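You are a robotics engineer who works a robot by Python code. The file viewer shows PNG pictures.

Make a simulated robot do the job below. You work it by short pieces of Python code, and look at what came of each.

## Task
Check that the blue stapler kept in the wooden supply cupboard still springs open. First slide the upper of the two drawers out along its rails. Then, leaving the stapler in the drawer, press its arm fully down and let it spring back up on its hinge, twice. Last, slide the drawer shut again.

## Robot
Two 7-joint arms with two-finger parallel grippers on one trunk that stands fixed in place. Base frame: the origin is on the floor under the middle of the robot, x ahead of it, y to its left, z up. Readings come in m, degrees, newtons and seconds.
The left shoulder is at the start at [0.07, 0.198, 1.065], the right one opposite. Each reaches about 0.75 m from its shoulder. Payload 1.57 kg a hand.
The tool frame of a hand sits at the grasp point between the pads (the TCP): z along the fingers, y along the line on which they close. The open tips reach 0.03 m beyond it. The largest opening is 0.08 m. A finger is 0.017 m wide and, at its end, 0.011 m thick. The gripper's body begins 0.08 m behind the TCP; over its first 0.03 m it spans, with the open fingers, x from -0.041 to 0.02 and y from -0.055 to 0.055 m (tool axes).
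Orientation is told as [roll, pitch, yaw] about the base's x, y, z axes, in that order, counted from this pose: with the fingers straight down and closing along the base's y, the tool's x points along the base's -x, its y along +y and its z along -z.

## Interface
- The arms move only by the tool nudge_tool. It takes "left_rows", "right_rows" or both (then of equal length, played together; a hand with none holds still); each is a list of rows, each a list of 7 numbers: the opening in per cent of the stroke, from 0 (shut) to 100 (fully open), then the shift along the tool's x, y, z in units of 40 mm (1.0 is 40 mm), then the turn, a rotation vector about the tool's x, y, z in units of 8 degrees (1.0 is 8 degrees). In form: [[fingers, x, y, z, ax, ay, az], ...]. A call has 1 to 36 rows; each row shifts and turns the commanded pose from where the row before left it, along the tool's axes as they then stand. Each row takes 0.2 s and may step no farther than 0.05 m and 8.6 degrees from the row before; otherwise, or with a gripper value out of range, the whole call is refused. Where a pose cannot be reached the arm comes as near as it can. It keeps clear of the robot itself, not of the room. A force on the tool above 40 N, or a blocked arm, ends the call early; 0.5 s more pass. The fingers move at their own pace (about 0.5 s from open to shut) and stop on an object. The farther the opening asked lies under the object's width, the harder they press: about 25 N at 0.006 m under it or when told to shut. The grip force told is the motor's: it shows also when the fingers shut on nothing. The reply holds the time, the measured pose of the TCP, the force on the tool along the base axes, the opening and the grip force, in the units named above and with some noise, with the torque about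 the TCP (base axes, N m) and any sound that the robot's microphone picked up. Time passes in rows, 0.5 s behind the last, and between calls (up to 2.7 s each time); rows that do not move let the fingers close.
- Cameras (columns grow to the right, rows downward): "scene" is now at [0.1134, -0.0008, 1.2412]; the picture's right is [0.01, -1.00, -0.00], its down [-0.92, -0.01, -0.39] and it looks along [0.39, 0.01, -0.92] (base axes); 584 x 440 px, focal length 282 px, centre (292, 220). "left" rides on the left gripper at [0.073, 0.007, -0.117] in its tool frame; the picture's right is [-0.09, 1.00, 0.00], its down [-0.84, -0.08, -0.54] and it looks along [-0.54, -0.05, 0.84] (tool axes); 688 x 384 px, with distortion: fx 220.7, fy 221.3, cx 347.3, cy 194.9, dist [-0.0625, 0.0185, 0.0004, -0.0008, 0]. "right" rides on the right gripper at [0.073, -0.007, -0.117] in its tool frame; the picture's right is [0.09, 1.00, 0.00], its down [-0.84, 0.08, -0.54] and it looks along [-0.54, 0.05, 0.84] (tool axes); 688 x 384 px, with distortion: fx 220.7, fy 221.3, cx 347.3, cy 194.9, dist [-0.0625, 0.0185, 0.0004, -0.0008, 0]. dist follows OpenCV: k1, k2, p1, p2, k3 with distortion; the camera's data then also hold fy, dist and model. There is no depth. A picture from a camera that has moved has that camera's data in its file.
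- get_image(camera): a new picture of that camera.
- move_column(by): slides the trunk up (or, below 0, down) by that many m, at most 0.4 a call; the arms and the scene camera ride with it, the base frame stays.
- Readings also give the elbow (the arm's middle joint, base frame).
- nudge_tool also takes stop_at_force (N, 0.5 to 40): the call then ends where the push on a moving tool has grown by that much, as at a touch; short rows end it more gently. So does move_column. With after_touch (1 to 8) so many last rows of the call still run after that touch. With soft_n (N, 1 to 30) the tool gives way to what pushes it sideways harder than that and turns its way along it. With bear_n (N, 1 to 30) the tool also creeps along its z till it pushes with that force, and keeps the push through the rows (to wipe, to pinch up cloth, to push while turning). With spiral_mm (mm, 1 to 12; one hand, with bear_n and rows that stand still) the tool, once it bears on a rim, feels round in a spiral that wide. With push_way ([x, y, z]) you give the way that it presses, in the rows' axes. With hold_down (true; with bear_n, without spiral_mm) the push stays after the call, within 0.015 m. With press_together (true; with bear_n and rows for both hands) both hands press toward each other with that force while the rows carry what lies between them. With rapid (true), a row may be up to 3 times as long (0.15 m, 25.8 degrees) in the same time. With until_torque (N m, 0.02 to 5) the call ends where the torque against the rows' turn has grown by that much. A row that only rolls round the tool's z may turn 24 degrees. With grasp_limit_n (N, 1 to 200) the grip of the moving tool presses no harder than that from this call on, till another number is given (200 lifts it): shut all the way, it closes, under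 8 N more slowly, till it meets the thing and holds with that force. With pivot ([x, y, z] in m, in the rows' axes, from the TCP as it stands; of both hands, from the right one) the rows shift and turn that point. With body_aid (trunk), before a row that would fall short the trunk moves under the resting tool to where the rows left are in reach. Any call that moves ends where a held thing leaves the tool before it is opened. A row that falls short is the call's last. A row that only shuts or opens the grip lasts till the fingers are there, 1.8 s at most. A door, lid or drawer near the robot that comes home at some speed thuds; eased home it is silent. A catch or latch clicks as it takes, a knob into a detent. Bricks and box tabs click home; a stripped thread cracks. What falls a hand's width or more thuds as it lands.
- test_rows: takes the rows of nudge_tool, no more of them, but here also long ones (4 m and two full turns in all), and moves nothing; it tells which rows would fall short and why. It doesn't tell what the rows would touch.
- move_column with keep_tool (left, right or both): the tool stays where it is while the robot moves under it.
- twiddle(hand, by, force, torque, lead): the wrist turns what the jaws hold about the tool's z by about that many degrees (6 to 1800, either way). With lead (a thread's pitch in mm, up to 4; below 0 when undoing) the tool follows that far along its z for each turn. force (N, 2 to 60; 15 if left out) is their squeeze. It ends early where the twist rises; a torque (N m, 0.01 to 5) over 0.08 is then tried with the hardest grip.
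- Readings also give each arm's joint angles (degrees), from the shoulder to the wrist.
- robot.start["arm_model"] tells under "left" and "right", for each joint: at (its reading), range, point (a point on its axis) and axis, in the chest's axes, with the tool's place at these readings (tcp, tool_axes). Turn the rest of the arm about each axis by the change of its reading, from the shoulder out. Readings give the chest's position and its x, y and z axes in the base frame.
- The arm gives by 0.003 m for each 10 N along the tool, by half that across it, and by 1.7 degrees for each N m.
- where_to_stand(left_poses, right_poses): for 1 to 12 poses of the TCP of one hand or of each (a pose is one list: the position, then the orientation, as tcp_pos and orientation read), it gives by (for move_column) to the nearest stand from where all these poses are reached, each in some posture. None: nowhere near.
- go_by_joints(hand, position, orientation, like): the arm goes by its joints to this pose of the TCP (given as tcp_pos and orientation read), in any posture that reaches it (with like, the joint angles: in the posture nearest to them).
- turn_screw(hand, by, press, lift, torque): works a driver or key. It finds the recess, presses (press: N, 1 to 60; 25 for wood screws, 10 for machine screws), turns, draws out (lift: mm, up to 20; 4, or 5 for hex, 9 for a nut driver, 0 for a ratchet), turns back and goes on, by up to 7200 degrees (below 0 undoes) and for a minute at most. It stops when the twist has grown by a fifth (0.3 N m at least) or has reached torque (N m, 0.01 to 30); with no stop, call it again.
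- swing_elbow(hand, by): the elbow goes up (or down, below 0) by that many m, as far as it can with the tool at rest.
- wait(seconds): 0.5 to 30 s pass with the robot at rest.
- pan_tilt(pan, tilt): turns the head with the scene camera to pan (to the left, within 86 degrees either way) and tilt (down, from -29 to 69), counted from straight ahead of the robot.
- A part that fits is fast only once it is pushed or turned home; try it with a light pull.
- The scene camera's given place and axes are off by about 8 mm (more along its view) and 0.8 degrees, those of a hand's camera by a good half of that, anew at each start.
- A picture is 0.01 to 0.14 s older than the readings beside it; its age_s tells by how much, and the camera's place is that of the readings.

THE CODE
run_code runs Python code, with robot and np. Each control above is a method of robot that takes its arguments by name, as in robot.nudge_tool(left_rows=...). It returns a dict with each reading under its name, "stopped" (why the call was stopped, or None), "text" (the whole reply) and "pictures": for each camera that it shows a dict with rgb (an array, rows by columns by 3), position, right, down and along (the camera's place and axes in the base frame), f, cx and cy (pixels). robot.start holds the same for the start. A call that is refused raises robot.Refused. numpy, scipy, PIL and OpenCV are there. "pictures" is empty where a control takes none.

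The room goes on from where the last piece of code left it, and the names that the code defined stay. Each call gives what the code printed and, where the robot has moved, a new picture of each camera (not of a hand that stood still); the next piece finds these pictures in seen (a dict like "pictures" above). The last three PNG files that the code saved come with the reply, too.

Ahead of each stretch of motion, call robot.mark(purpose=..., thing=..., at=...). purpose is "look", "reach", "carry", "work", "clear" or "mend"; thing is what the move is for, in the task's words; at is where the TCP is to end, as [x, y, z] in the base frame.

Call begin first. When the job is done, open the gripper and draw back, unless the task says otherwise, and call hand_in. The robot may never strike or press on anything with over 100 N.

Request:
begin()

```text
The code runs in /workdir/runs/start0.
clock: 0.0
left_tcp_pos: [0.27, -0.0109, 0.6754]
left_orientation: [0.1, -0.1, 0.1]
left_ft_force: [-0.1, -0.2, 0.1]
left_torque: [0.02, 0.01, -0.02]
left_opening: 0.0799
left_finger_force: 0.1
left_joint angles: [-11.9, -6.0, -50.5, 112.4, -13.7, -108.8, 45.0]
left_elbow: [0.0356, 0.1513, 0.8185]
right_tcp_pos: [0.2529, -0.3307, 0.6614]
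right_orientation: [0.0, 0.0, 0.1]
right_ft_force: [0.3, 0.7, -0.2]
right_torque: [0.0, 0.0, 0.01]
right_opening: 0.0803
right_finger_force: 0.1
right_joint angles: [-40.1, 33.0, 9.7, 133.3, 31.3, -91.7, 15.6]
right_elbow: [-0.0405, -0.3364, 0.8875]
trunk travel left (down, up): [-0.638, 0.302]
chest position: [0.0002, -0.0009, 1.0636]
chest axes: [[1.0, 0.0, -0.0007], [0.0, 1.0, 0.0011], [0.0007, -0.0011, 1.0]]
head pan, tilt: [0.6, 66.8]
at 0 s; pictures: scene, right, left
```

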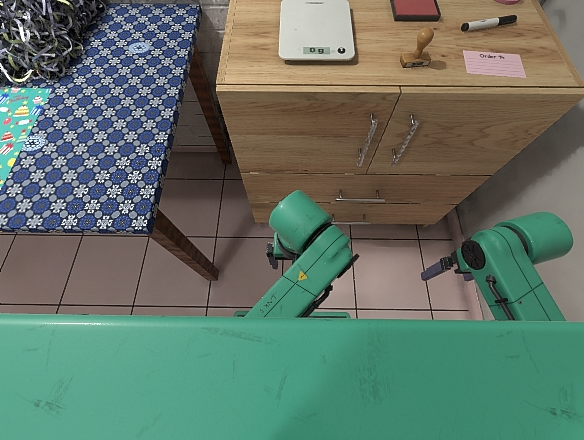

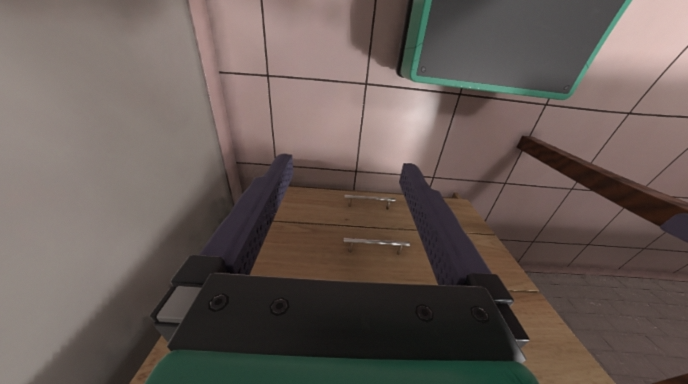

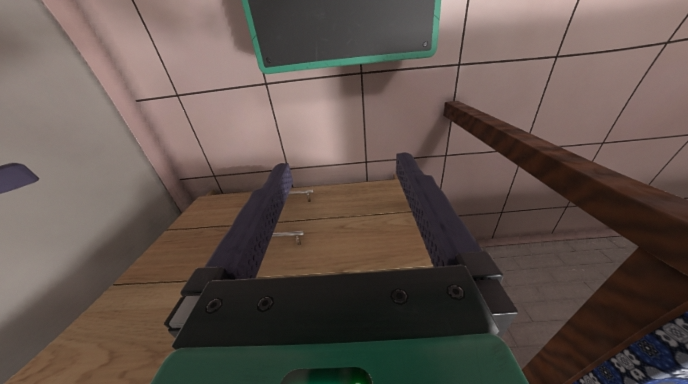

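```python
import numpy as np, cv2, json
from PIL import Image
s=robot.start
print(s.keys())
for k,v in s['pictures'].items():
    print(k,{a:b for a,b in v.items() if a!='rgb'})
print(s['arm_model'])
for k,v in s['pictures'].items():
    Image.fromarray(v['rgb']).resize((v['rgb'].shape[1]*2,v['rgb'].shape[0]*2),Image.LANCZOS).save(k+'.png')
```

```text
dict_keys(['stopped', 'text', 'clock', 'left_tcp_pos', 'left_orientation', 'left_ft_force', 'left_torque', 'left_opening', 'left_finger_force', 'left_joint angles', 'left_elbow', 'right_tcp_pos', 'right_orientation', 'right_ft_force', 'right_torque', 'right_opening', 'right_finger_force', 'right_joint angles', 'right_elbow', 'trunk travel left (down, up)', 'chest position', 'chest axes', 'head pan, tilt', 'pictures', 'arm_model'])
scene {'position': array([ 1.1340e-01, -8.0000e-04,  1.2412e+00]), 'right': array([ 0.0102, -0.9999, -0.0012]), 'down': array([-0.9195, -0.0089, -0.3929]), 'along': array([ 0.3929,  0.0051, -0.9196]), 'f': 282.1, 'cx': 292.0, 'cy': 220.0, 'age_s': 0.121}
right {'position': array([ 0.1799, -0.3362,  0.7797]), 'right': array([-9.310e-02,  9.956e-01, -9.000e-04]), 'down': array([0.8365, 0.0787, 0.5423]), 'along': array([ 0.54  ,  0.0498, -0.8402]), 'f': 220.7, 'cx': 347.3, 'cy': 194.9, 'fy': 221.3, 'dist': array([-0.0625,  0.0185,  0.0004, -0.0008,  0.    ]), 'model': 'radial', 'age_s': 0.124}
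left {'position': array([ 0.1965, -0.0027,  0.7928]), 'right': array([9.210e-02, 9.958e-01, 3.000e-04]), 'down': array([ 0.8368, -0.0776,  0.542 ]), 'along': array([ 0.5398, -0.0496, -0.8403]), 'f': 220.7, 'cx': 347.3, 'cy': 194.9, 'fy': 221.3, 'dist': array([-0.0625,  0.0185,  0.0004, -0.0008,  0.    ]), 'model': 'radial', 'age_s': 0.132}
{'left': {'at': [-11.9, -5.97, -50.48, 112.36, -13.67, -108.75, 45.04], 'range': [[-66.0, 170.0], [-23.0, 147.0], [-147.0, 147.0], [2.0, 144.0], [-164.0, 164.0], [-115.0, 115.0], [-172.0, 172.0]], 'point': [[0.0693, 0.1348, 0.0002], [0.0693, 0.1996, 0.0001], [0.0539, 0.1917, -0.0728], [0.0359, 0.152, -0.2445], [0.0985, 0.0801, -0.2406], [0.2688, -0.0092, -0.178], [0.2689, -0.0093, -0.233]], 'axis': [[0.0, -1.0, 0.0011], [0.9786, -0.0002, -0.2056], [0.2044, 0.1051, 0.9732], [-0.7413, -0.6326, 0.2241], [-0.669, 0.6696, -0.3227], [-0.7075, -0.7067, 0.0004], [-0.0006, 0.0012, 1.0]], 'slides': [False, False, False, False, False, False, False], 'tcp': [0.269, -0.0094, -0.388], 'tool_axes': [[-1.0, -0.0001, -0.0006], [-0.0001, 1.0, -0.0012], [0.0006, -0.0012, -1.0]]}, 'right': {'at': [-40.12, 33.01, 9.71, 133.31, 31.25, -91.66, 15.64], 'range': [[-66.0, 170.0], [-23.0, 147.0], [-147.0, 147.0], [2.0, 144.0], [-164.0, 164.0], [-115.0, 115.0], [-172.0, 172.0]], 'point': [[0.0693, -0.1323, 0.0005], [0.0693, -0.1971, 0.0006], [0.0288, -0.238, -0.0475], [-0.043, -0.3374, -0.1752], [0.0494, -0.3264, -0.1963], [0.2515, -0.3292, -0.1905], [0.2515, -0.3293, -0.2455]], 'axis': [[0.0, -1.0, 0.0011], [-0.7651, 0.0007, 0.6439], [-0.5399, -0.5455, -0.641], [0.2168, -0.826, 0.5204], [0.9622, 0.2709, 0.0291], [0.2709, -0.9626, 0.0021], [0.0006, -0.002, -1.0]], 'slides': [False, False, False, False, False, False, False], 'tcp': [0.2516, -0.3296, -0.4005], 'tool_axes':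 [[-1.0, -0.0013, -0.0006], [-0.0013, 1.0, -0.002], [0.0006, -0.002, -1.0]]}}
at 0 s; pictures: scene.png, right.png, left.png
```

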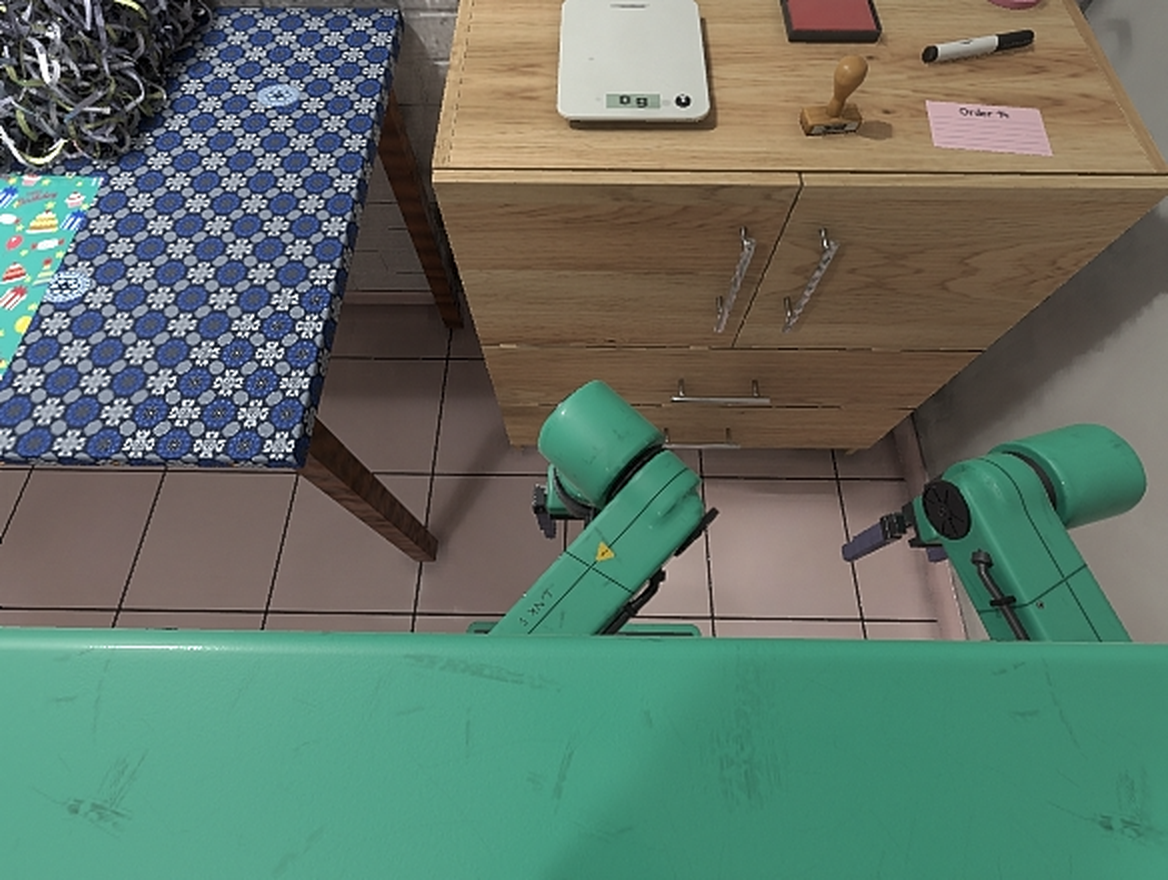

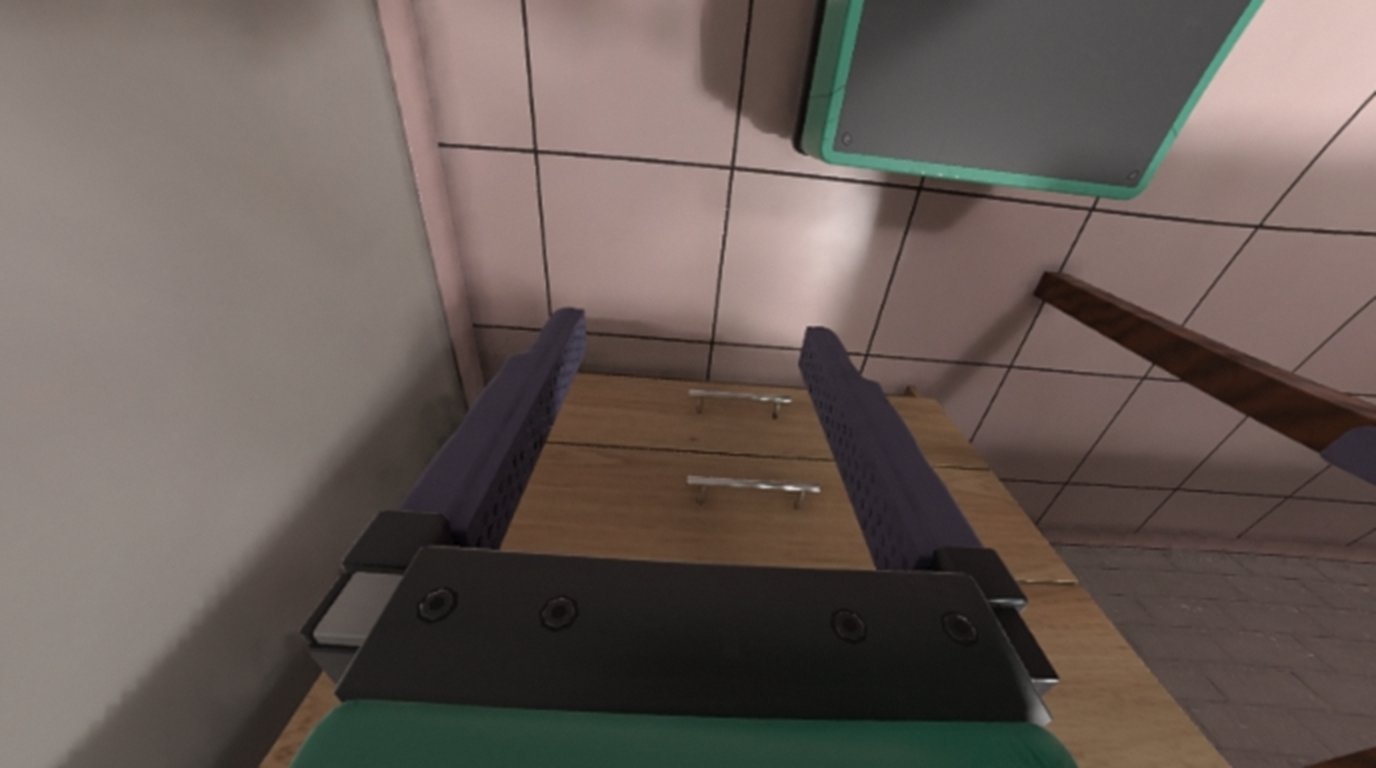

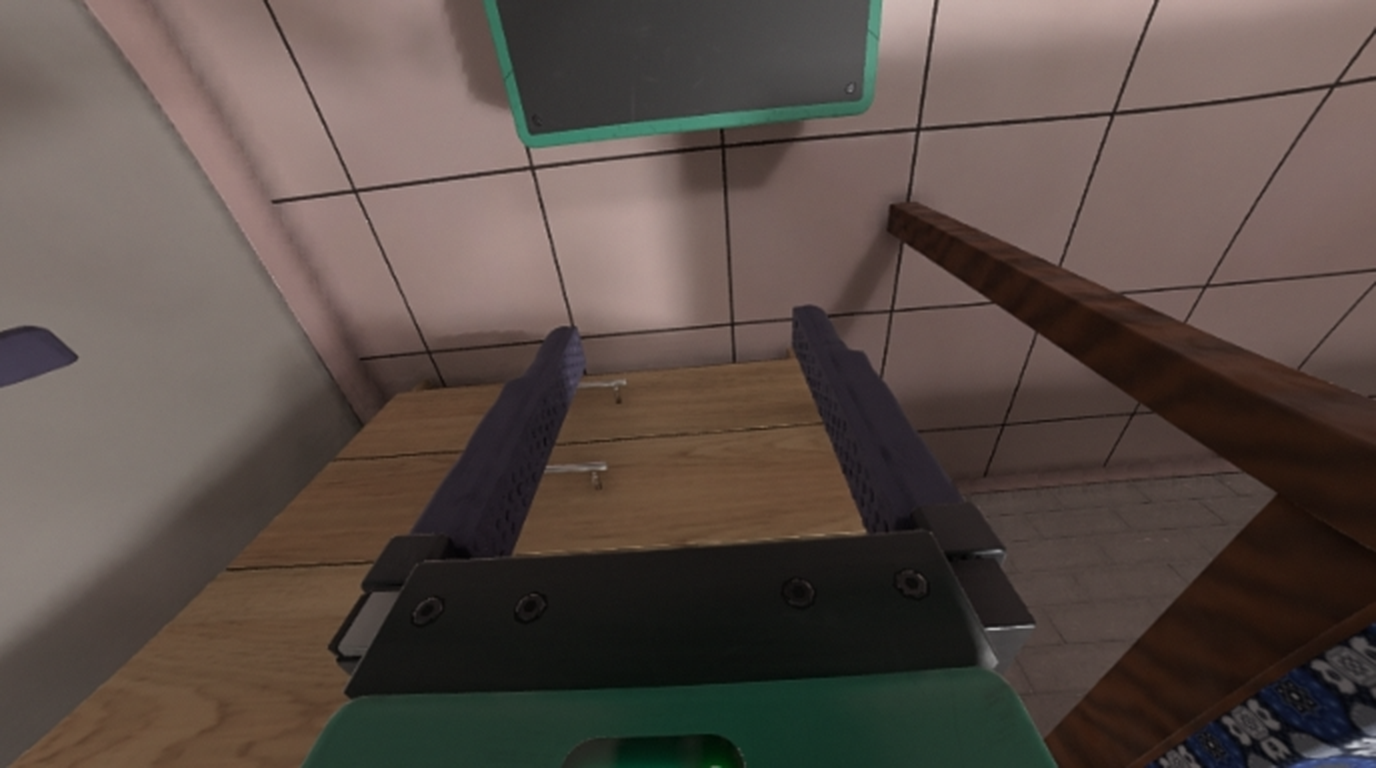

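```python
from scipy.spatial.transform import Rotation as Rot
def ray(p,u,v):
    if 'dist' in p and p.get('dist') is not None:
        K=np.array([[p['f'],0,p['cx']],[0,p.get('fy',p['f']),p['cy']],[0,0,1]])
        xy=cv2.undistortPointsIter(np.array([[[u,v]]],float),K,np.array(p['dist'],float),None,None,(cv2.TERM_CRITERIA_COUNT|cv2.TERM_CRITERIA_EPS,100,1e-9))[0,0]
    else:
        xy=np.array([(u-p['cx'])/p['f'],(v-p['cy'])/p['f']])
    d=np.array(p['right'])*xy[0]+np.array(p['down'])*xy[1]+np.array(p['along'])
    return np.array(p['position']),d/np.linalg.norm(d)
def proj(p,X):
    d=np.array(X)-np.array(p['position'])
    c=np.array([d@p['right'],d@p['down'],d@p['along']])
    if 'dist' in p and p.get('dist') is not None:
        K=np.array([[p['f'],0,p['cx']],[0,p.get('fy',p['f']),p['cy']],[0,0,1]])
        return cv2.projectPoints(c[None],np.zeros(3),np.zeros(3),K,np.array(p['dist'],float))[0][0,0]
    return np.array([p['cx']+p['f']*c[0]/c[2],p['cy']+p['f']*c[1]/c[2]])
def tri(*obs):
    A=np.zeros((3,3));b=np.zeros(3);R=[]
    for p,u,v in obs:
        o,d=ray(p,u,v);M=np.eye(3)-np.outer(d,d);A+=M;b+=M@o;R.append((o,M))
    X=np.linalg.solve(A,b)
    return X.round(4),[round(float(np.linalg.norm(M@(X-o))),4) for o,M in R]
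def hit(p,u,v,ax,val):
    o,d=ray(p,u,v);return (o+d*(val-o[ax])/d[ax]).round(4)
def crop(p,box,sc,name,grid=10):
    from PIL import ImageDraw
    x0,y0,x1,y1=box
    im=Image.fromarray(p['rgb']).crop(box).resize(((x1-x0)*sc,(y1-y0)*sc),Image.BICUBIC)
    dr=ImageDraw.Draw(im)
    for x in range((x0//grid+1)*grid,x1,grid):
        X=(x-x0+0.5)*sc; dr.line([(X,0),(X,6)],fill=(255,255,0)); dr.text((X-8,8),str(x),fill=(255,255,0))
    for y in range((y0//grid+1)*grid,y1,grid):
        Y=(y-y0+0.5)*sc; dr.line([(0,Y),(6,Y)],fill=(255,255,0)); dr.text((8,Y-5),str(y),fill=(255,255,0))
    im.save(name)
P0=s['pictures']
crop(P0['scene'],(310,165,410,235),10,'a.png')
crop(P0['right'],(330,185,430,265),10,'b.png')
crop(P0['left'],(250,175,350,255),10,'c.png')
```

```text
at 0 s; pictures: a.png, b.png, c.png
```

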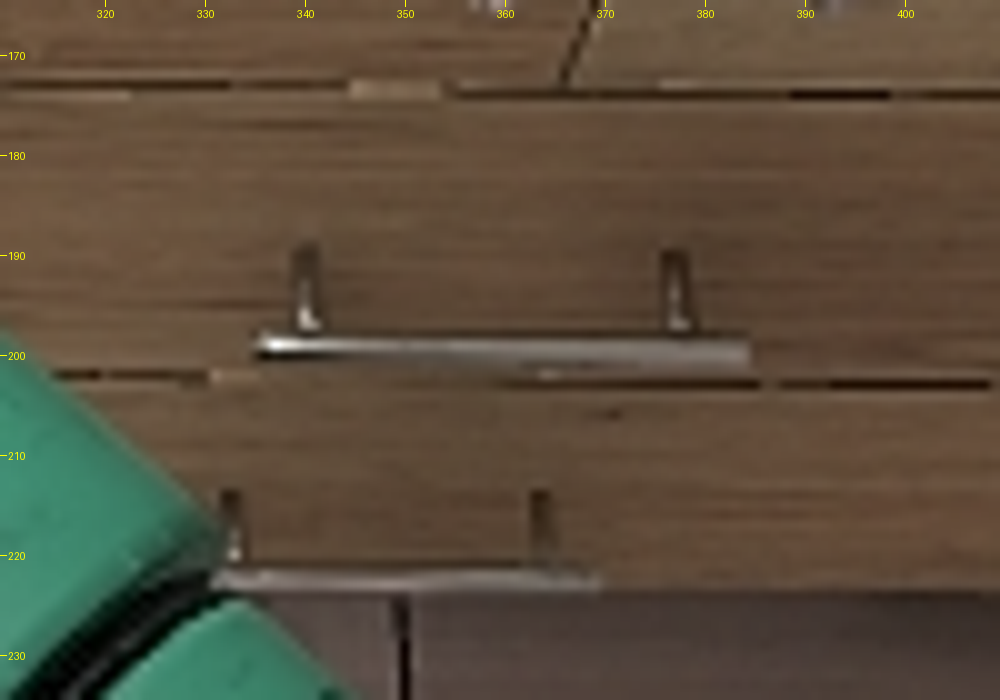

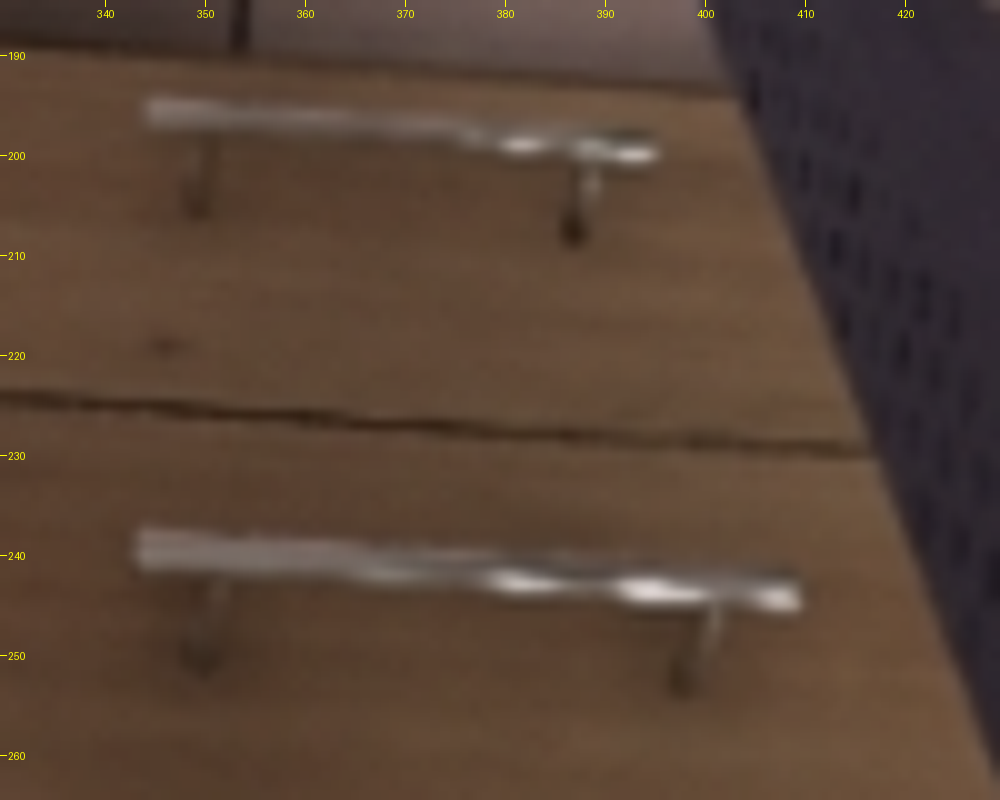

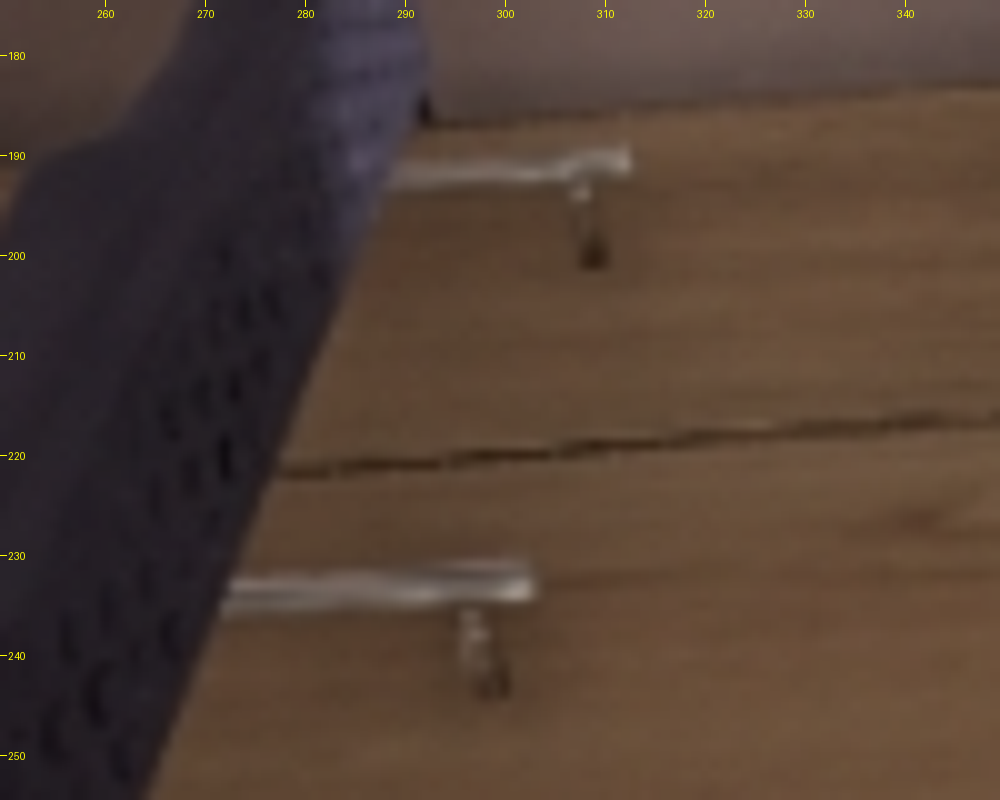

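```python
S,Rr,L=P0['scene'],P0['right'],P0['left']
print('upper left end',tri((S,335.3,199.2),(Rr,409.5,243.8),(L,302.7,232.4)), tri((Rr,409.5,243.8),(L,302.7,232.4)))
print('upper right end',tri((S,384.4,199.9),(Rr,343.3,239.3)))
print('upper left post foot',tri((S,340,189.8),(Rr,397.7,252.7),(L,298.8,243)), tri((Rr,397.7,252.7),(L,298.8,243)))
print('upper right post foot',tri((S,377,190.3),(Rr,349.5,250.3)))
print('lower left end',tri((Rr,395.2,199.3),(L,312.5,190.5)))
print('lower left post',tri((S,332.5,214.2),(Rr,386.7,207.7),(L,308.8,200)))
print('lower right end',tri((S,369.6,222.5),(Rr,344,195.7)))
for xv in (0.57,0.58):
  for n,uv in dict(tl=(217,87),tr=(583,90),dtl=(242,172.5),dtr=(490,175.5),dbl=(250,202),dbr=(457,204),bl=(255,222),br=(435,224.5)).items():
    print(xv,n,hit(S,*uv,0,xv))
print('wall', hit(S,466,300,2,0),hit(S,450,230,2,0),hit(Rr,219,72,2,0),hit(Rr,237,162,2,0))
print('table leg',hit(S,214,279,2,0),hit(L,447,108,2,0),hit(Rr,520,142,2,0))
print('base', tri((L,266,73),(Rr,412,81)),tri((L,434,56),(Rr,570,98)))
```

```text
upper left end (array([ 0.5576, -0.145 ,  0.3877]), [0.0027, 0.0028, 0.002]) (array([ 0.5575, -0.1463,  0.3886]), [0.0019, 0.0019])
upper right end (array([ 0.5558, -0.3096,  0.3901]), [0.0022, 0.0022])
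upper left post foot (array([ 0.5977, -0.1645,  0.3818]), [0.0032, 0.0028, 0.0018]) (array([ 0.5978, -0.166 ,  0.3827]), [0.0017, 0.0017])
upper right post foot (array([ 0.595 , -0.2902,  0.3867]), [0.0028, 0.0028])
lower left end (array([ 0.5559, -0.1473,  0.1948]), [0.0018, 0.0018])
lower left post (array([ 0.5933, -0.1648,  0.189 ]), [0.005, 0.004, 0.0024])
lower right end (array([ 0.5568, -0.3097,  0.1933]), [0.0039, 0.0039])
0.57 tl [0.57   0.1517 0.8343]
0.57 tr [ 0.57   -0.5651  0.8328]
0.57 dtl [0.57   0.1529 0.5276]
0.57 dtr [ 0.57   -0.5832  0.5221]
0.57 dbl [0.57   0.156  0.3338]
0.57 dbr [ 0.57   -0.5872  0.3321]
0.57 bl [0.57   0.1607 0.1476]
0.57 br [ 0.57   -0.5985  0.1378]
0.58 tl [0.58   0.1551 0.8254]
0.58 tr [ 0.58   -0.5775  0.8239]
0.58 dtl [0.58   0.1563 0.5119]
0.58 dtr [ 0.58   -0.596   0.5064]
0.58 dbl [0.58   0.1594 0.314 ]
0.58 dbr [ 0.58   -0.6     0.3122]
0.58 bl [0.58   0.1642 0.1236]
0.58 br [ 0.58   -0.6116  0.1137]
wall [ 0.2799 -0.7396  0.    ] [ 0.5997 -0.7385  0.    ] [ 0.2577 -0.7384  0.    ] [ 0.5697 -0.7314  0.    ]
table leg [0.3585 0.3459 0.    ] [0.3811 0.3284 0.    ] [0.3848 0.3349 0.    ]
base (array([ 0.2134, -0.188 ,  0.2362]), [0.0013, 0.0013]) (array([0.2089, 0.1802, 0.2551]), [0.0033, 0.0033])
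at 0 s; pictures: none, as the robot has not moved
```

```python
R0=np.diag([-1.,1,-1])
def R_of(o): return Rot.from_euler('xyz',o,degrees=True).as_matrix()@R0
def o_of(R): return Rot.from_matrix(R@R0.T).as_euler('xyz',degrees=True)
def Rgrasp(a,sg):
    a=np.radians(a);z=np.array([np.cos(a),0,-np.sin(a)]);y=sg*np.array([np.sin(a),0,np.cos(a)]);return np.c_[np.cross(y,z),y,z]
bar=np.array([0.557,-0.227,0.389])
for a in (35,45,50,55,60):
  for sg in (1,-1):
    R=Rgrasp(a,sg);p=bar-0.012*R[:,2]
    poses=[list(p+np.array([-d,0,0]))+list(o_of(R)) for d in (-0.01,0.1,0.2,0.3,0.35)]
    r=robot.where_to_stand(right_poses=[[float(x) for x in q] for q in poses])
    print(a,sg,o_of(R).round(1),r.get('text'))
print(hit(S,151,233,2,0.72),hit(S,200,5,2,0.72),hit(S,227,164,2,0))
for u,v in ((120,284),(260,277),(400,267)): print('top edge from L',hit(L,u,v,0,0.596))
print(hit(Rr,525,291,0,0.596),hit(S,360,173.6,0,0.596),hit(Rr,370,227,0,0.596))
```

```text
35 1 [ 55.   0. -90.] by: -0.2
35 -1 [-55.   0.  90.] by: -0.3
45 1 [ 45.   0. -90.] by: -0.2
45 -1 [-45.   0.  90.] by: -0.3
50 1 [ 40.   0. -90.] by: -0.2
50 -1 [-40.   0.  90.] by: -0.3
55 1 [ 35.   0. -90.] by: -0.2
55 -1 [-35.   0.  90.] by: -0.3
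60 1 [ 30.   0. -90.] by: -0.2
60 -1 [-30.   0.  90.] by: -0.2
[0.3055 0.2798 0.72  ] [1.0304 0.2834 0.72  ] [0.9589 0.3492 0.    ]
top edge from L [ 0.596  -0.5861  0.485 ]
top edge from L [ 0.596  -0.2366  0.4823]
top edge from L [0.596  0.0761 0.477 ]
[0.596  0.1209 0.4851] [ 0.596  -0.2078  0.4861] [ 0.596  -0.2316  0.2937]
at 0 s; pictures: scene
```

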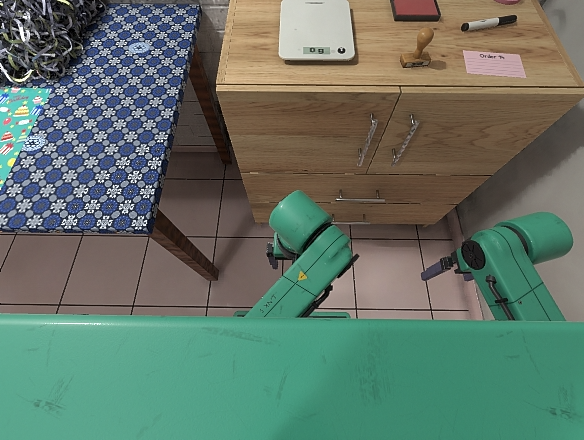

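```python
AM=s['arm_model']
def fk(hand,q,chest):
    m=AM[hand];R=np.eye(3);t=np.zeros(3);pts=[];axs=[]
    for i in range(7):
        p=R@np.array(m['point'][i])+t;a=R@np.array(m['axis'][i]);a/=np.linalg.norm(a)
        pts.append(p+chest);axs.append(a)
        Q=Rot.from_rotvec(a*np.radians(q[i]-m['at'][i])).as_matrix()
        R=Q@R;t=Q@(t-p)+p
    T=np.array(m['tool_axes']).T
    return R@np.array(m['tcp'])+t+chest,R@T,np.array(pts),np.array(axs)
def ik(hand,q,chest,p,R):
    q=np.array(q,float);rg=np.array(AM[hand]['range'])
    for it in range(200):
        P,Q,pts,axs=fk(hand,q,chest)
        e=np.r_[p-P,0.3*Rot.from_matrix(R@Q.T).as_rotvec()]
        if np.linalg.norm(e)<1e-4:break
        J=np.r_[np.cross(axs,P-pts).T,0.3*axs.T]
        dq=J.T@np.linalg.solve(J@J.T+1e-4*np.eye(6),e)
        q=np.clip(q+np.clip(np.degrees(dq),-5,5),rg[:,0],rg[:,1])
    return q,np.linalg.norm(e),pts
from scipy.spatial.transform import Slerp
def line(p0,Ra,p1,Rb,n,ease=True):
    sl=Slerp([0,1],Rot.from_matrix([Ra,Rb]));out=[]
    for i in range(1,n+1):
        t=i/n
        if ease:t=0.5*t+0.5*(3*t*t-2*t**3)
        out.append((np.array(p0)*(1-t)+np.array(p1)*t,sl(min(t,1)).as_matrix()))
    return out
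for dz in (-0.15,-0.2):
 for sg in (1,-1):
  ch=np.array([0,0,1.0636+dz]);q=s['right_joint angles']
  R=Rgrasp(50,sg);p=bar-0.012*R[:,2]
  path=line(np.array(s['right_tcp_pos'])+[0,0,dz],R0,p-0.06*R[:,2],R,10)+line(p-0.06*R[:,2],R,p,R,5)+line(p,R,p-[0.33,0,0],R,10)
  for i,(P,Q) in enumerate(path):
    q,e,pts=ik('right',q,ch,P,Q)
    if i in(4,9,14,19,24):print(dz,sg,i,q.round(),round(e,4),pts[3].round(3))
```

```text
-0.15 1 4 [-18.  13.   4. 114.  21. -77.  45.] 0.0 [ 0.022 -0.254  0.674]
-0.15 1 9 [  2. -15.  10.  83.  -7. -44.  78.] 0.0001 [ 0.106 -0.139  0.673]
-0.15 1 14 [ 15. -11.  12.  57.  -8. -31.  82.] 0.0 [ 0.16  -0.157  0.683]
-0.15 1 19 [-22. -17.   9.  98.   0. -34.  71.] 0.0 [ 0.003 -0.128  0.682]
-0.15 1 24 [-56. -13.   3. 114.  14. -18.  63.] 0.0 [-0.117 -0.141  0.755]
-0.15 -1 4 [-16.  42. -25. 116.   9. -71.  -4.] 0.0 [ 0.042 -0.354  0.72 ]
-0.15 -1 9 [  9.  36. -47.  85.  -2. -38. -32.] 0.0 [ 0.122 -0.329  0.707]
-0.15 -1 14 [ 19.  24. -49.  59.  -3. -27. -34.] 0.0 [ 0.163 -0.282  0.697]
-0.15 -1 19 [-17.  38. -38.  91. -30. -31. -14.] 0.0 [ 0.028 -0.338  0.71 ]
-0.15 -1 24 [-54.  32. -17.  98. -78. -20.  18.] 0.0 [-0.09  -0.322  0.766]
-0.2 1 4 [-18.  13.   5. 119.  22. -81.  46.] 0.0 [ 0.022 -0.256  0.624]
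-0.2 1 9 [  0. -14.   7.  95.  -8. -54.  80.] 0.0 [ 0.099 -0.139  0.621]
-0.2 1 14 [ 10. -11.   8.  73.  -8. -43.  83.] 0.0 [ 0.141 -0.153  0.627]
-0.2 1 19 [-26. -18.   6. 110.  -2. -43.  73.] 0.0 [-0.011 -0.122  0.638]
-0.2 1 24 [-63. -16.   1. 127.  12. -25.  63.] 0.0 [-0.132 -0.128  0.731]
-0.2 -1 4 [-16.  44. -23. 121.  11. -75.  -3.] 0.0 [ 0.043 -0.363  0.677]
-0.2 -1 9 [  9.  42. -45.  97.   3. -47. -34.] 0.0 [ 0.119 -0.351  0.672]
-0.2 -1 14 [ 17.  32. -48.  76.   3. -37. -37.] 0.0 [ 0.152 -0.313  0.657]
-0.2 -1 19 [-19.  48. -40. 106. -23. -39. -14.] 0.0 [ 0.033 -0.371  0.687]
-0.2 -1 24 [-57.  51. -26. 113. -64. -35.  18.] 0.0 [-0.057 -0.384  0.754]
at 0 s; pictures: none, as the robot has not moved
```

```python
def rows_of(p0,Ra,path,grip):
    rows=[];p=np.array(p0);R=Ra
    g=grip if hasattr(grip,'__len__') else [grip]*len(path)
    for (P,Q),gi in zip(path,g):
        d=R.T@(P-p)/0.04; w=np.degrees(Rot.from_matrix(R.T@Q).as_rotvec())/8
        rows.append([float(gi)]+[float(x) for x in d]+[float(x) for x in w]);p=P;R=Q
    return rows
def pose(r,h): return np.array(r[h+'_tcp_pos']),R_of(r[h+'_orientation'])
pl,Rl=pose(s,'left')
for d,o in (([0.02,0.09,0.07],[0,-12,0]),([0.0,0.09,0.07],[0,0,0]),([0.05,0.09,0.07],[0,-15,0])):
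    path=line(pl,Rl,pl+d,R_of(o),10)
    print(robot.test_rows(left_rows=rows_of(pl,Rl,path,100))['text'])
    q=s['left_joint angles']
    for P,Q in path:q,e,pts=ik('left',q,np.array([0,0,1.0636]),P,Q)
    print(q.round(),e,pts[3].round(3),pts[5].round(3))
```

```text
every row is in reach
[ -16.    6.  -45.  137.  -17. -112.   37.] 9.381698924447068e-05 [0.02  0.204 0.817] [0.246 0.079 0.951]
every row is in reach
[ -24.  -23.  -35.  129.  -36. -115.   10.] 0.0062909262151303975 [0.    0.087 0.85 ] [0.269 0.079 0.954]
every row is in reach
[ -12.    5.  -43.  133.  -16. -110.   36.] 3.8401034614908965e-07 [0.038 0.201 0.814] [0.266 0.079 0.948]
at 0 s; pictures: scene
```

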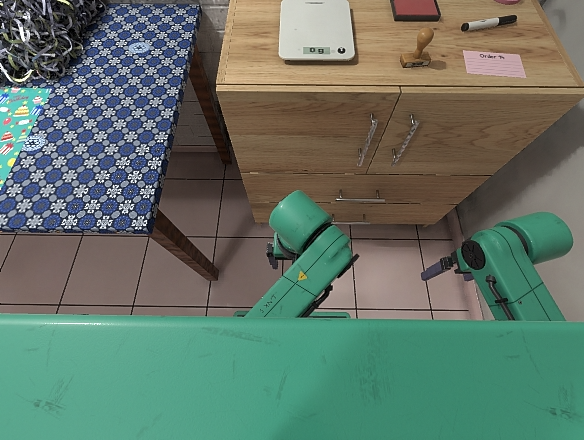

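```python
robot.mark(purpose="reach",thing="handle of the upper drawer",at=[0.549,-0.227,0.398])
r=robot.move_column(by=-0.17)
print(r['text'])
pr,Rr_=pose(r,'right')
for sg in (1,-1):
    R=Rgrasp(50,sg);p=bar-0.012*R[:,2]
    path=line(pr,Rr_,p-0.07*R[:,2],R,15)+line(p-0.07*R[:,2],R,p,R,4)+line(p,R,p-[0.36,0,0],R,12,False)
    print(sg,robot.test_rows(right_rows=rows_of(pr,Rr_,path,50))['text'])
```

```text
clock: 2.7
left_tcp_pos: [0.2694, -0.0104, 0.5064]
left_orientation: [0.1, 0.0, 0.1]
left_ft_force: [-0.4, 0.1, -0.6]
left_torque: [0.04, -0.03, 0.0]
left_opening: 0.0799
left_finger_force: 0.0
left_joint angles: [-11.8, -6.1, -50.5, 112.3, -13.7, -108.9, 45.1]
left_elbow: [0.0378, 0.1515, 0.6505]
right_tcp_pos: [0.2514, -0.3307, 0.4931]
right_orientation: [0.1, 0.1, 0.1]
right_ft_force: [0.0, 1.1, -0.1]
right_torque: [-0.03, -0.04, 0.01]
right_opening: 0.0803
right_finger_force: 0.0
right_joint angles: [-40.2, 33.0, 9.8, 133.3, 31.4, -91.6, 15.6]
right_elbow: [-0.0414, -0.3373, 0.7175]
trunk travel left (down, up): [-0.468, 0.472]
chest position: [-0.0003, -0.0012, 0.8953]
chest axes: [[1.0, 0.0, -0.0006], [0.0, 1.0, 0.0011], [0.0006, -0.0011, 1.0]]
head pan, tilt: [0.6, 66.8]
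1 every row is in reach
-1 every row is in reach
at 3 s; pictures: scene, right, left
```

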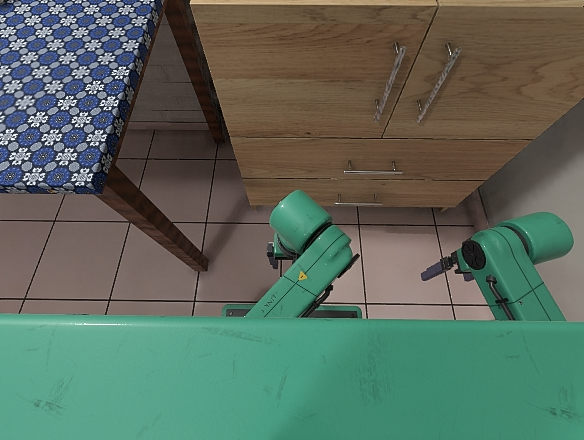

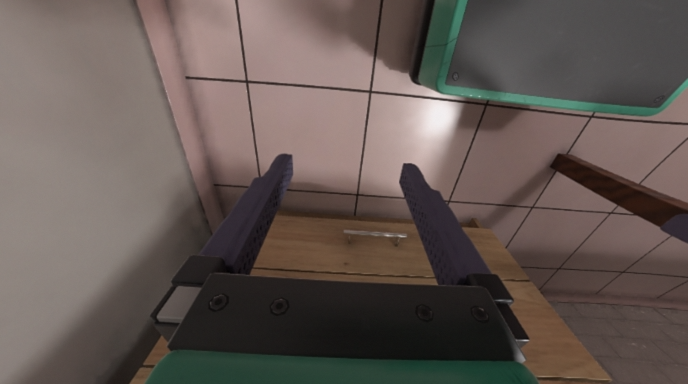

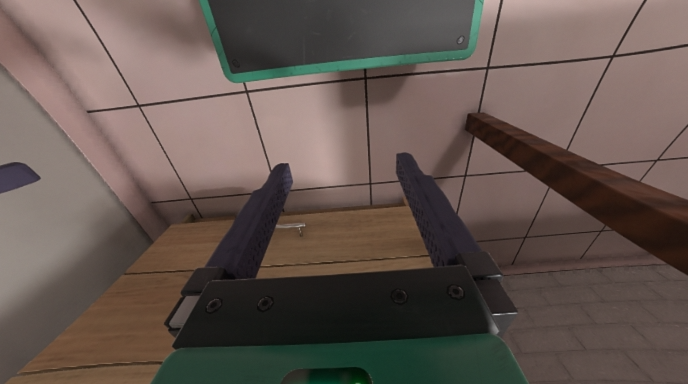

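```python
P1=dict(seen)
Rg=Rgrasp(50,1);pg=bar-0.012*Rg[:,2]
pl,Rl=pose(r,'left')
n=16
pathR=line(pr,Rr_,pg-0.06*Rg[:,2],Rg,n)
pathL=line(pl,Rl,pl+[0.04,0.09,0.07],R_of([0,-15,0]),n)
r=robot.nudge_tool(right_rows=rows_of(pr,Rr_,pathR,42),left_rows=rows_of(pl,Rl,pathL,100))
print(r['text'])
```

```text
clock: 6.4
left_tcp_pos: [0.3094, 0.0781, 0.5769]
left_orientation: [-0.3, -14.9, -0.1]
left_ft_force: [1.0, 0.5, -0.3]
left_torque: [-0.03, -0.03, 0.02]
left_opening: 0.0799
left_finger_force: 0.0
left_joint angles: [-14.1, 5.7, -43.9, 135.7, -16.6, -109.5, 35.9]
left_elbow: [0.0272, 0.2008, 0.6482]
right_tcp_pos: [0.5114, -0.2267, 0.442]
right_orientation: [39.9, -0.2, -89.8]
right_ft_force: [-0.2, 0.3, 0.0]
right_torque: [0.02, 0.02, -0.02]
right_opening: 0.0335
right_finger_force: 0.0
right_joint angles: [-0.6, -9.8, 3.4, 88.3, -7.1, -47.2, 85.6]
right_elbow: [0.0947, -0.1579, 0.6486]
left joints allow a turn about the tool's z of: [250.0, -40.0]
right joints allow a turn about the tool's z of: [0.0, -360.0]
trunk travel left (down, up): [-0.468, 0.472]
chest position: [0.001, -0.0006, 0.8942]
chest axes: [[1.0, 0.0, -0.0012], [0.0, 1.0, 0.0001], [0.0012, -0.0001, 1.0]]
head pan, tilt: [0.6, 66.8]
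at 6 s; pictures: scene, right, left
```

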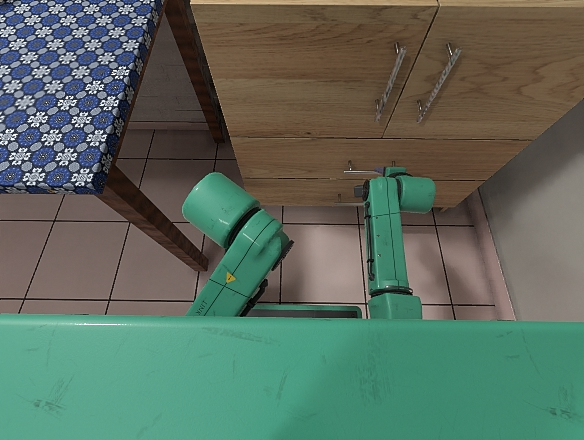

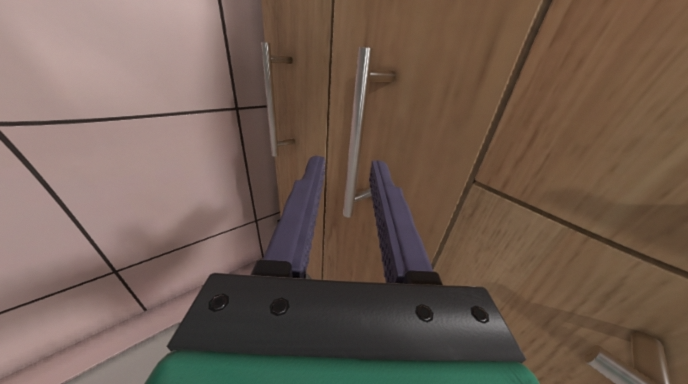

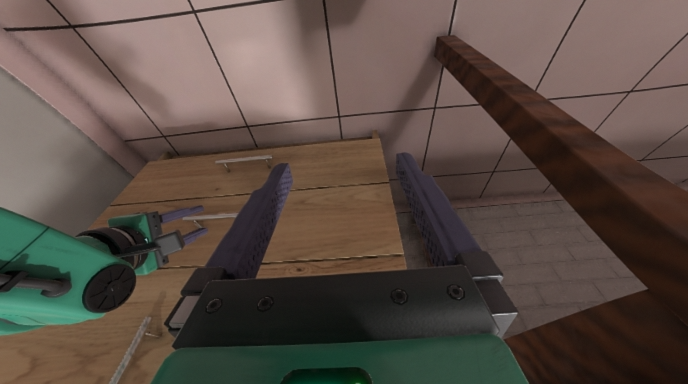

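```python
P2=dict(seen)
crop(P2['right'],(300,35,420,230),5,'a.png')
R2=P2['right']
print(tri((S,335.3,199.2),(Rr,409.5,243.8),(L,302.7,232.4),(R2,364,48)))
print(tri((S,384.4,199.9),(Rr,343.3,239.3),(R2,346.5,216.5)))
print(tri((S,340,189.8),(Rr,397.7,252.7),(L,298.8,243),(R2,393,76)))
print(proj(R2,[0.5576,-0.145,0.3877]),proj(R2,[0.5558,-0.3096,0.39]),proj(R2,[0.5977,-0.1645,0.386]))
p_,R_=pose(r,'right')
for y in(-0.0168,0.0168):print(proj(R2,p_+R_@[0,y,0.03]))
```

```text
(array([ 0.5576, -0.145 ,  0.389 ]), [0.0032, 0.0022, 0.0026, 0.0025])
(array([ 0.5639, -0.3095,  0.3829]), [0.0058, 0.0013, 0.0053])
(array([ 0.5964, -0.1638,  0.3857]), [0.0035, 0.0032, 0.003, 0.0047])
[359.2901869   47.24403666] [340.79807887 225.04935882] [388.64882054  78.09103611]
[325.06910333 171.96072101]
[369.89265027 175.65134914]
at 6 s; pictures: a.png
```

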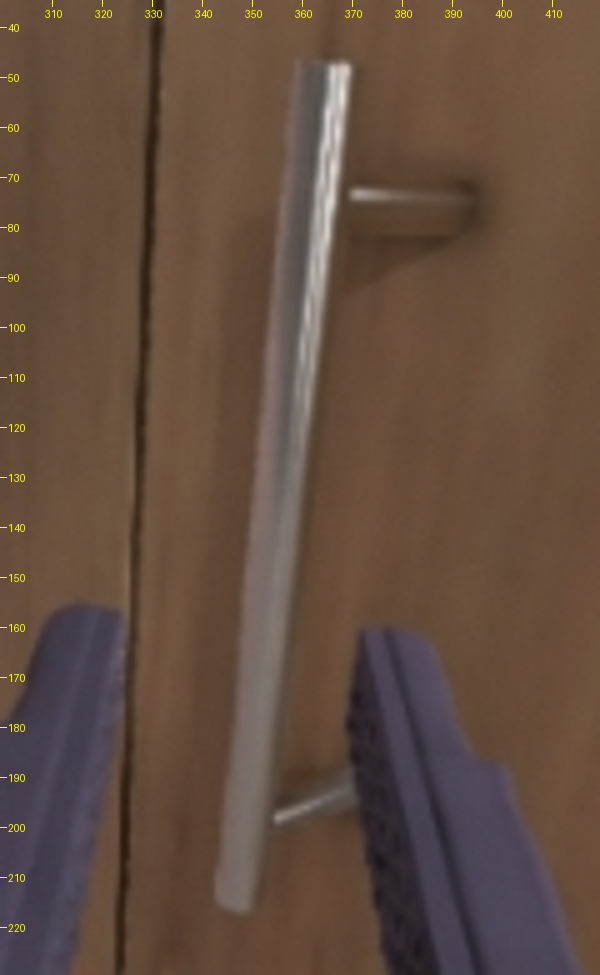

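```python
def intool(p,u,v,zt,pp,RR):
    o,d=ray(p,u,v);o=RR.T@(o-pp);d=RR.T@d;return o+d*(zt-o[2])/d[2]
for zt in(0.065,0.07,0.075,0.08):
    a=intool(R2,364,47.3,zt,p_,R_);b=intool(R2,346.3,214,zt,p_,R_)
    print(zt,a.round(4),b.round(4),np.linalg.norm(a-b).round(4),(p_+R_@(a+b)/2).round(4))
print(intool(R2,324,158,0.03,p_,R_),intool(R2,372,161.5,0.03,p_,R_))
for z in (0.386,0.389):print(hit(R2,393.5,77,2,z),hit(R2,361,74,2,z))
```

```text
0.065 [0.0818 0.004  0.065 ] [-0.0645  0.0047  0.065 ] 0.1463 [ 0.5564 -0.2181  0.3949]
0.07 [0.082  0.0043 0.07  ] [-0.0684  0.0051  0.07  ] 0.1503 [ 0.5599 -0.2199  0.3913]
0.075 [0.0821 0.0047 0.075 ] [-0.0722  0.0054  0.075 ] 0.1544 [ 0.5633 -0.2217  0.3877]
0.08 [0.0823 0.005  0.08  ] [-0.0761  0.0057  0.08  ] 0.1584 [ 0.5668 -0.2236  0.384 ]
[ 0.01108094 -0.01798901  0.03      ] [0.01155151 0.0166513  0.03      ]
[ 0.6041 -0.1634  0.386 ] [ 0.5639 -0.1625  0.386 ]
[ 0.6004 -0.1632  0.389 ] [ 0.5611 -0.1623  0.389 ]
at 6 s; pictures: none, as the robot has not moved
```

```python
rows=[[34,0,0.0025/0.04,0.015/0.04,0,0,0],[31,0,0.0025/0.04,0.015/0.04,0,0,0],[31,0,0,0.016/0.04,0,0,0],[31,0,0,0.015/0.04,0,0,0]]
r=robot.nudge_tool(right_rows=rows,stop_at_force=5)
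def show(r,h='right'):
    print('\n'.join(l for l in r['text'].split('\n') if not l.startswith(('left' if h=='right' else 'right','chest axes','head','trunk'))));print('stopped:',r['stopped'],'\n')
show(r)
if r['stopped'] is None:
    r=robot.nudge_tool(right_rows=[[0,0,0,0,0,0,0]]);show(r)
```

```text
clock: 9.3
right_tcp_pos: [0.5558, -0.2276, 0.4003]
right_orientation: [39.9, -0.2, -89.8]
right_ft_force: [0.3, 0.2, 0.2]
right_torque: [-0.01, -0.02, 0.03]
right_opening: 0.0244
right_finger_force: 0.1
right_joint angles: [12.5, -7.5, 4.9, 64.1, -7.4, -36.2, 88.0]
right_elbow: [0.1527, -0.1696, 0.6564]
right joints allow a turn about the tool's z of: [10.0, -360.0]
chest position: [0.0013, -0.0007, 0.8941]
stopped: None 

clock: 9.9
right_tcp_pos: [0.5564, -0.2266, 0.4005]
right_orientation: [40.3, -0.1, -89.8]
right_ft_force: [2.1, 0.8, 1.0]
right_mean force: [0.8, 0.02, 0.56]
right_torque: [0.02, -0.08, -0.01]
right_opening: 0.0118
right_finger_force: 25.1
right_joint angles: [12.5, -7.5, 4.9, 64.0, -7.4, -35.7, 88.0]
right_elbow: [0.1527, -0.1696, 0.6564]
right joints allow a turn about the tool's z of: [10.0, -360.0]
chest position: [0.0015, -0.0007, 0.8941]
stopped: None
at 10 s; pictures: scene, right
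```

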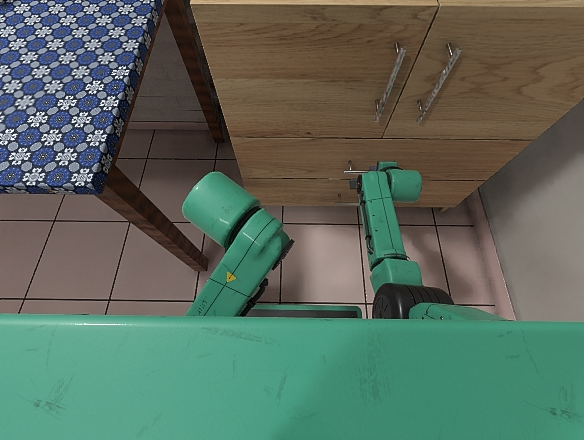

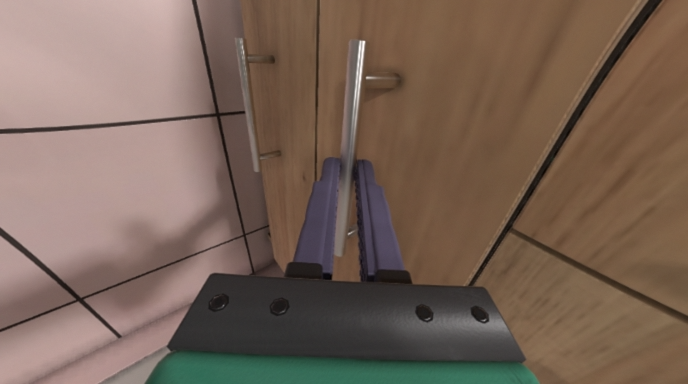

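```python
P3=dict(seen)
p_closed,R_h=pose(r,'right')
robot.mark(purpose="work",thing="upper drawer",at=[0.356,-0.227,0.40])
path=line(p_closed,R_h,p_closed-[0.20,0,0],R_h,16)
r=robot.nudge_tool(right_rows=rows_of(p_closed,R_h,path,0),soft_n=4)
show(r)
im=robot.get_image(camera='left')
print(im.keys())
L4=im['pictures']['left'] if 'pictures' in im else im
Image.fromarray(L4['rgb']).resize((1376,768),Image.LANCZOS).save('l.png')
```

```text
clock: 13.5
right_tcp_pos: [0.356, -0.227, 0.4018]
right_orientation: [40.2, -0.1, -90.2]
right_ft_force: [4.5, -3.6, -1.7]
right_torque: [0.07, -0.11, -0.01]
right_opening: 0.0118
right_finger_force: 24.8
right_joint angles: [-32.9, -9.7, 0.5, 107.1, -4.4, -33.8, 84.2]
right_elbow: [-0.0377, -0.1563, 0.6751]
right joints allow a turn about the tool's z of: [0.0, -360.0]
chest position: [0.001, -0.0011, 0.8939]
stopped: None 

dict_keys(['stopped', 'text', 'taken', 'pictures'])
at 14 s; pictures: scene, right, l.png
```

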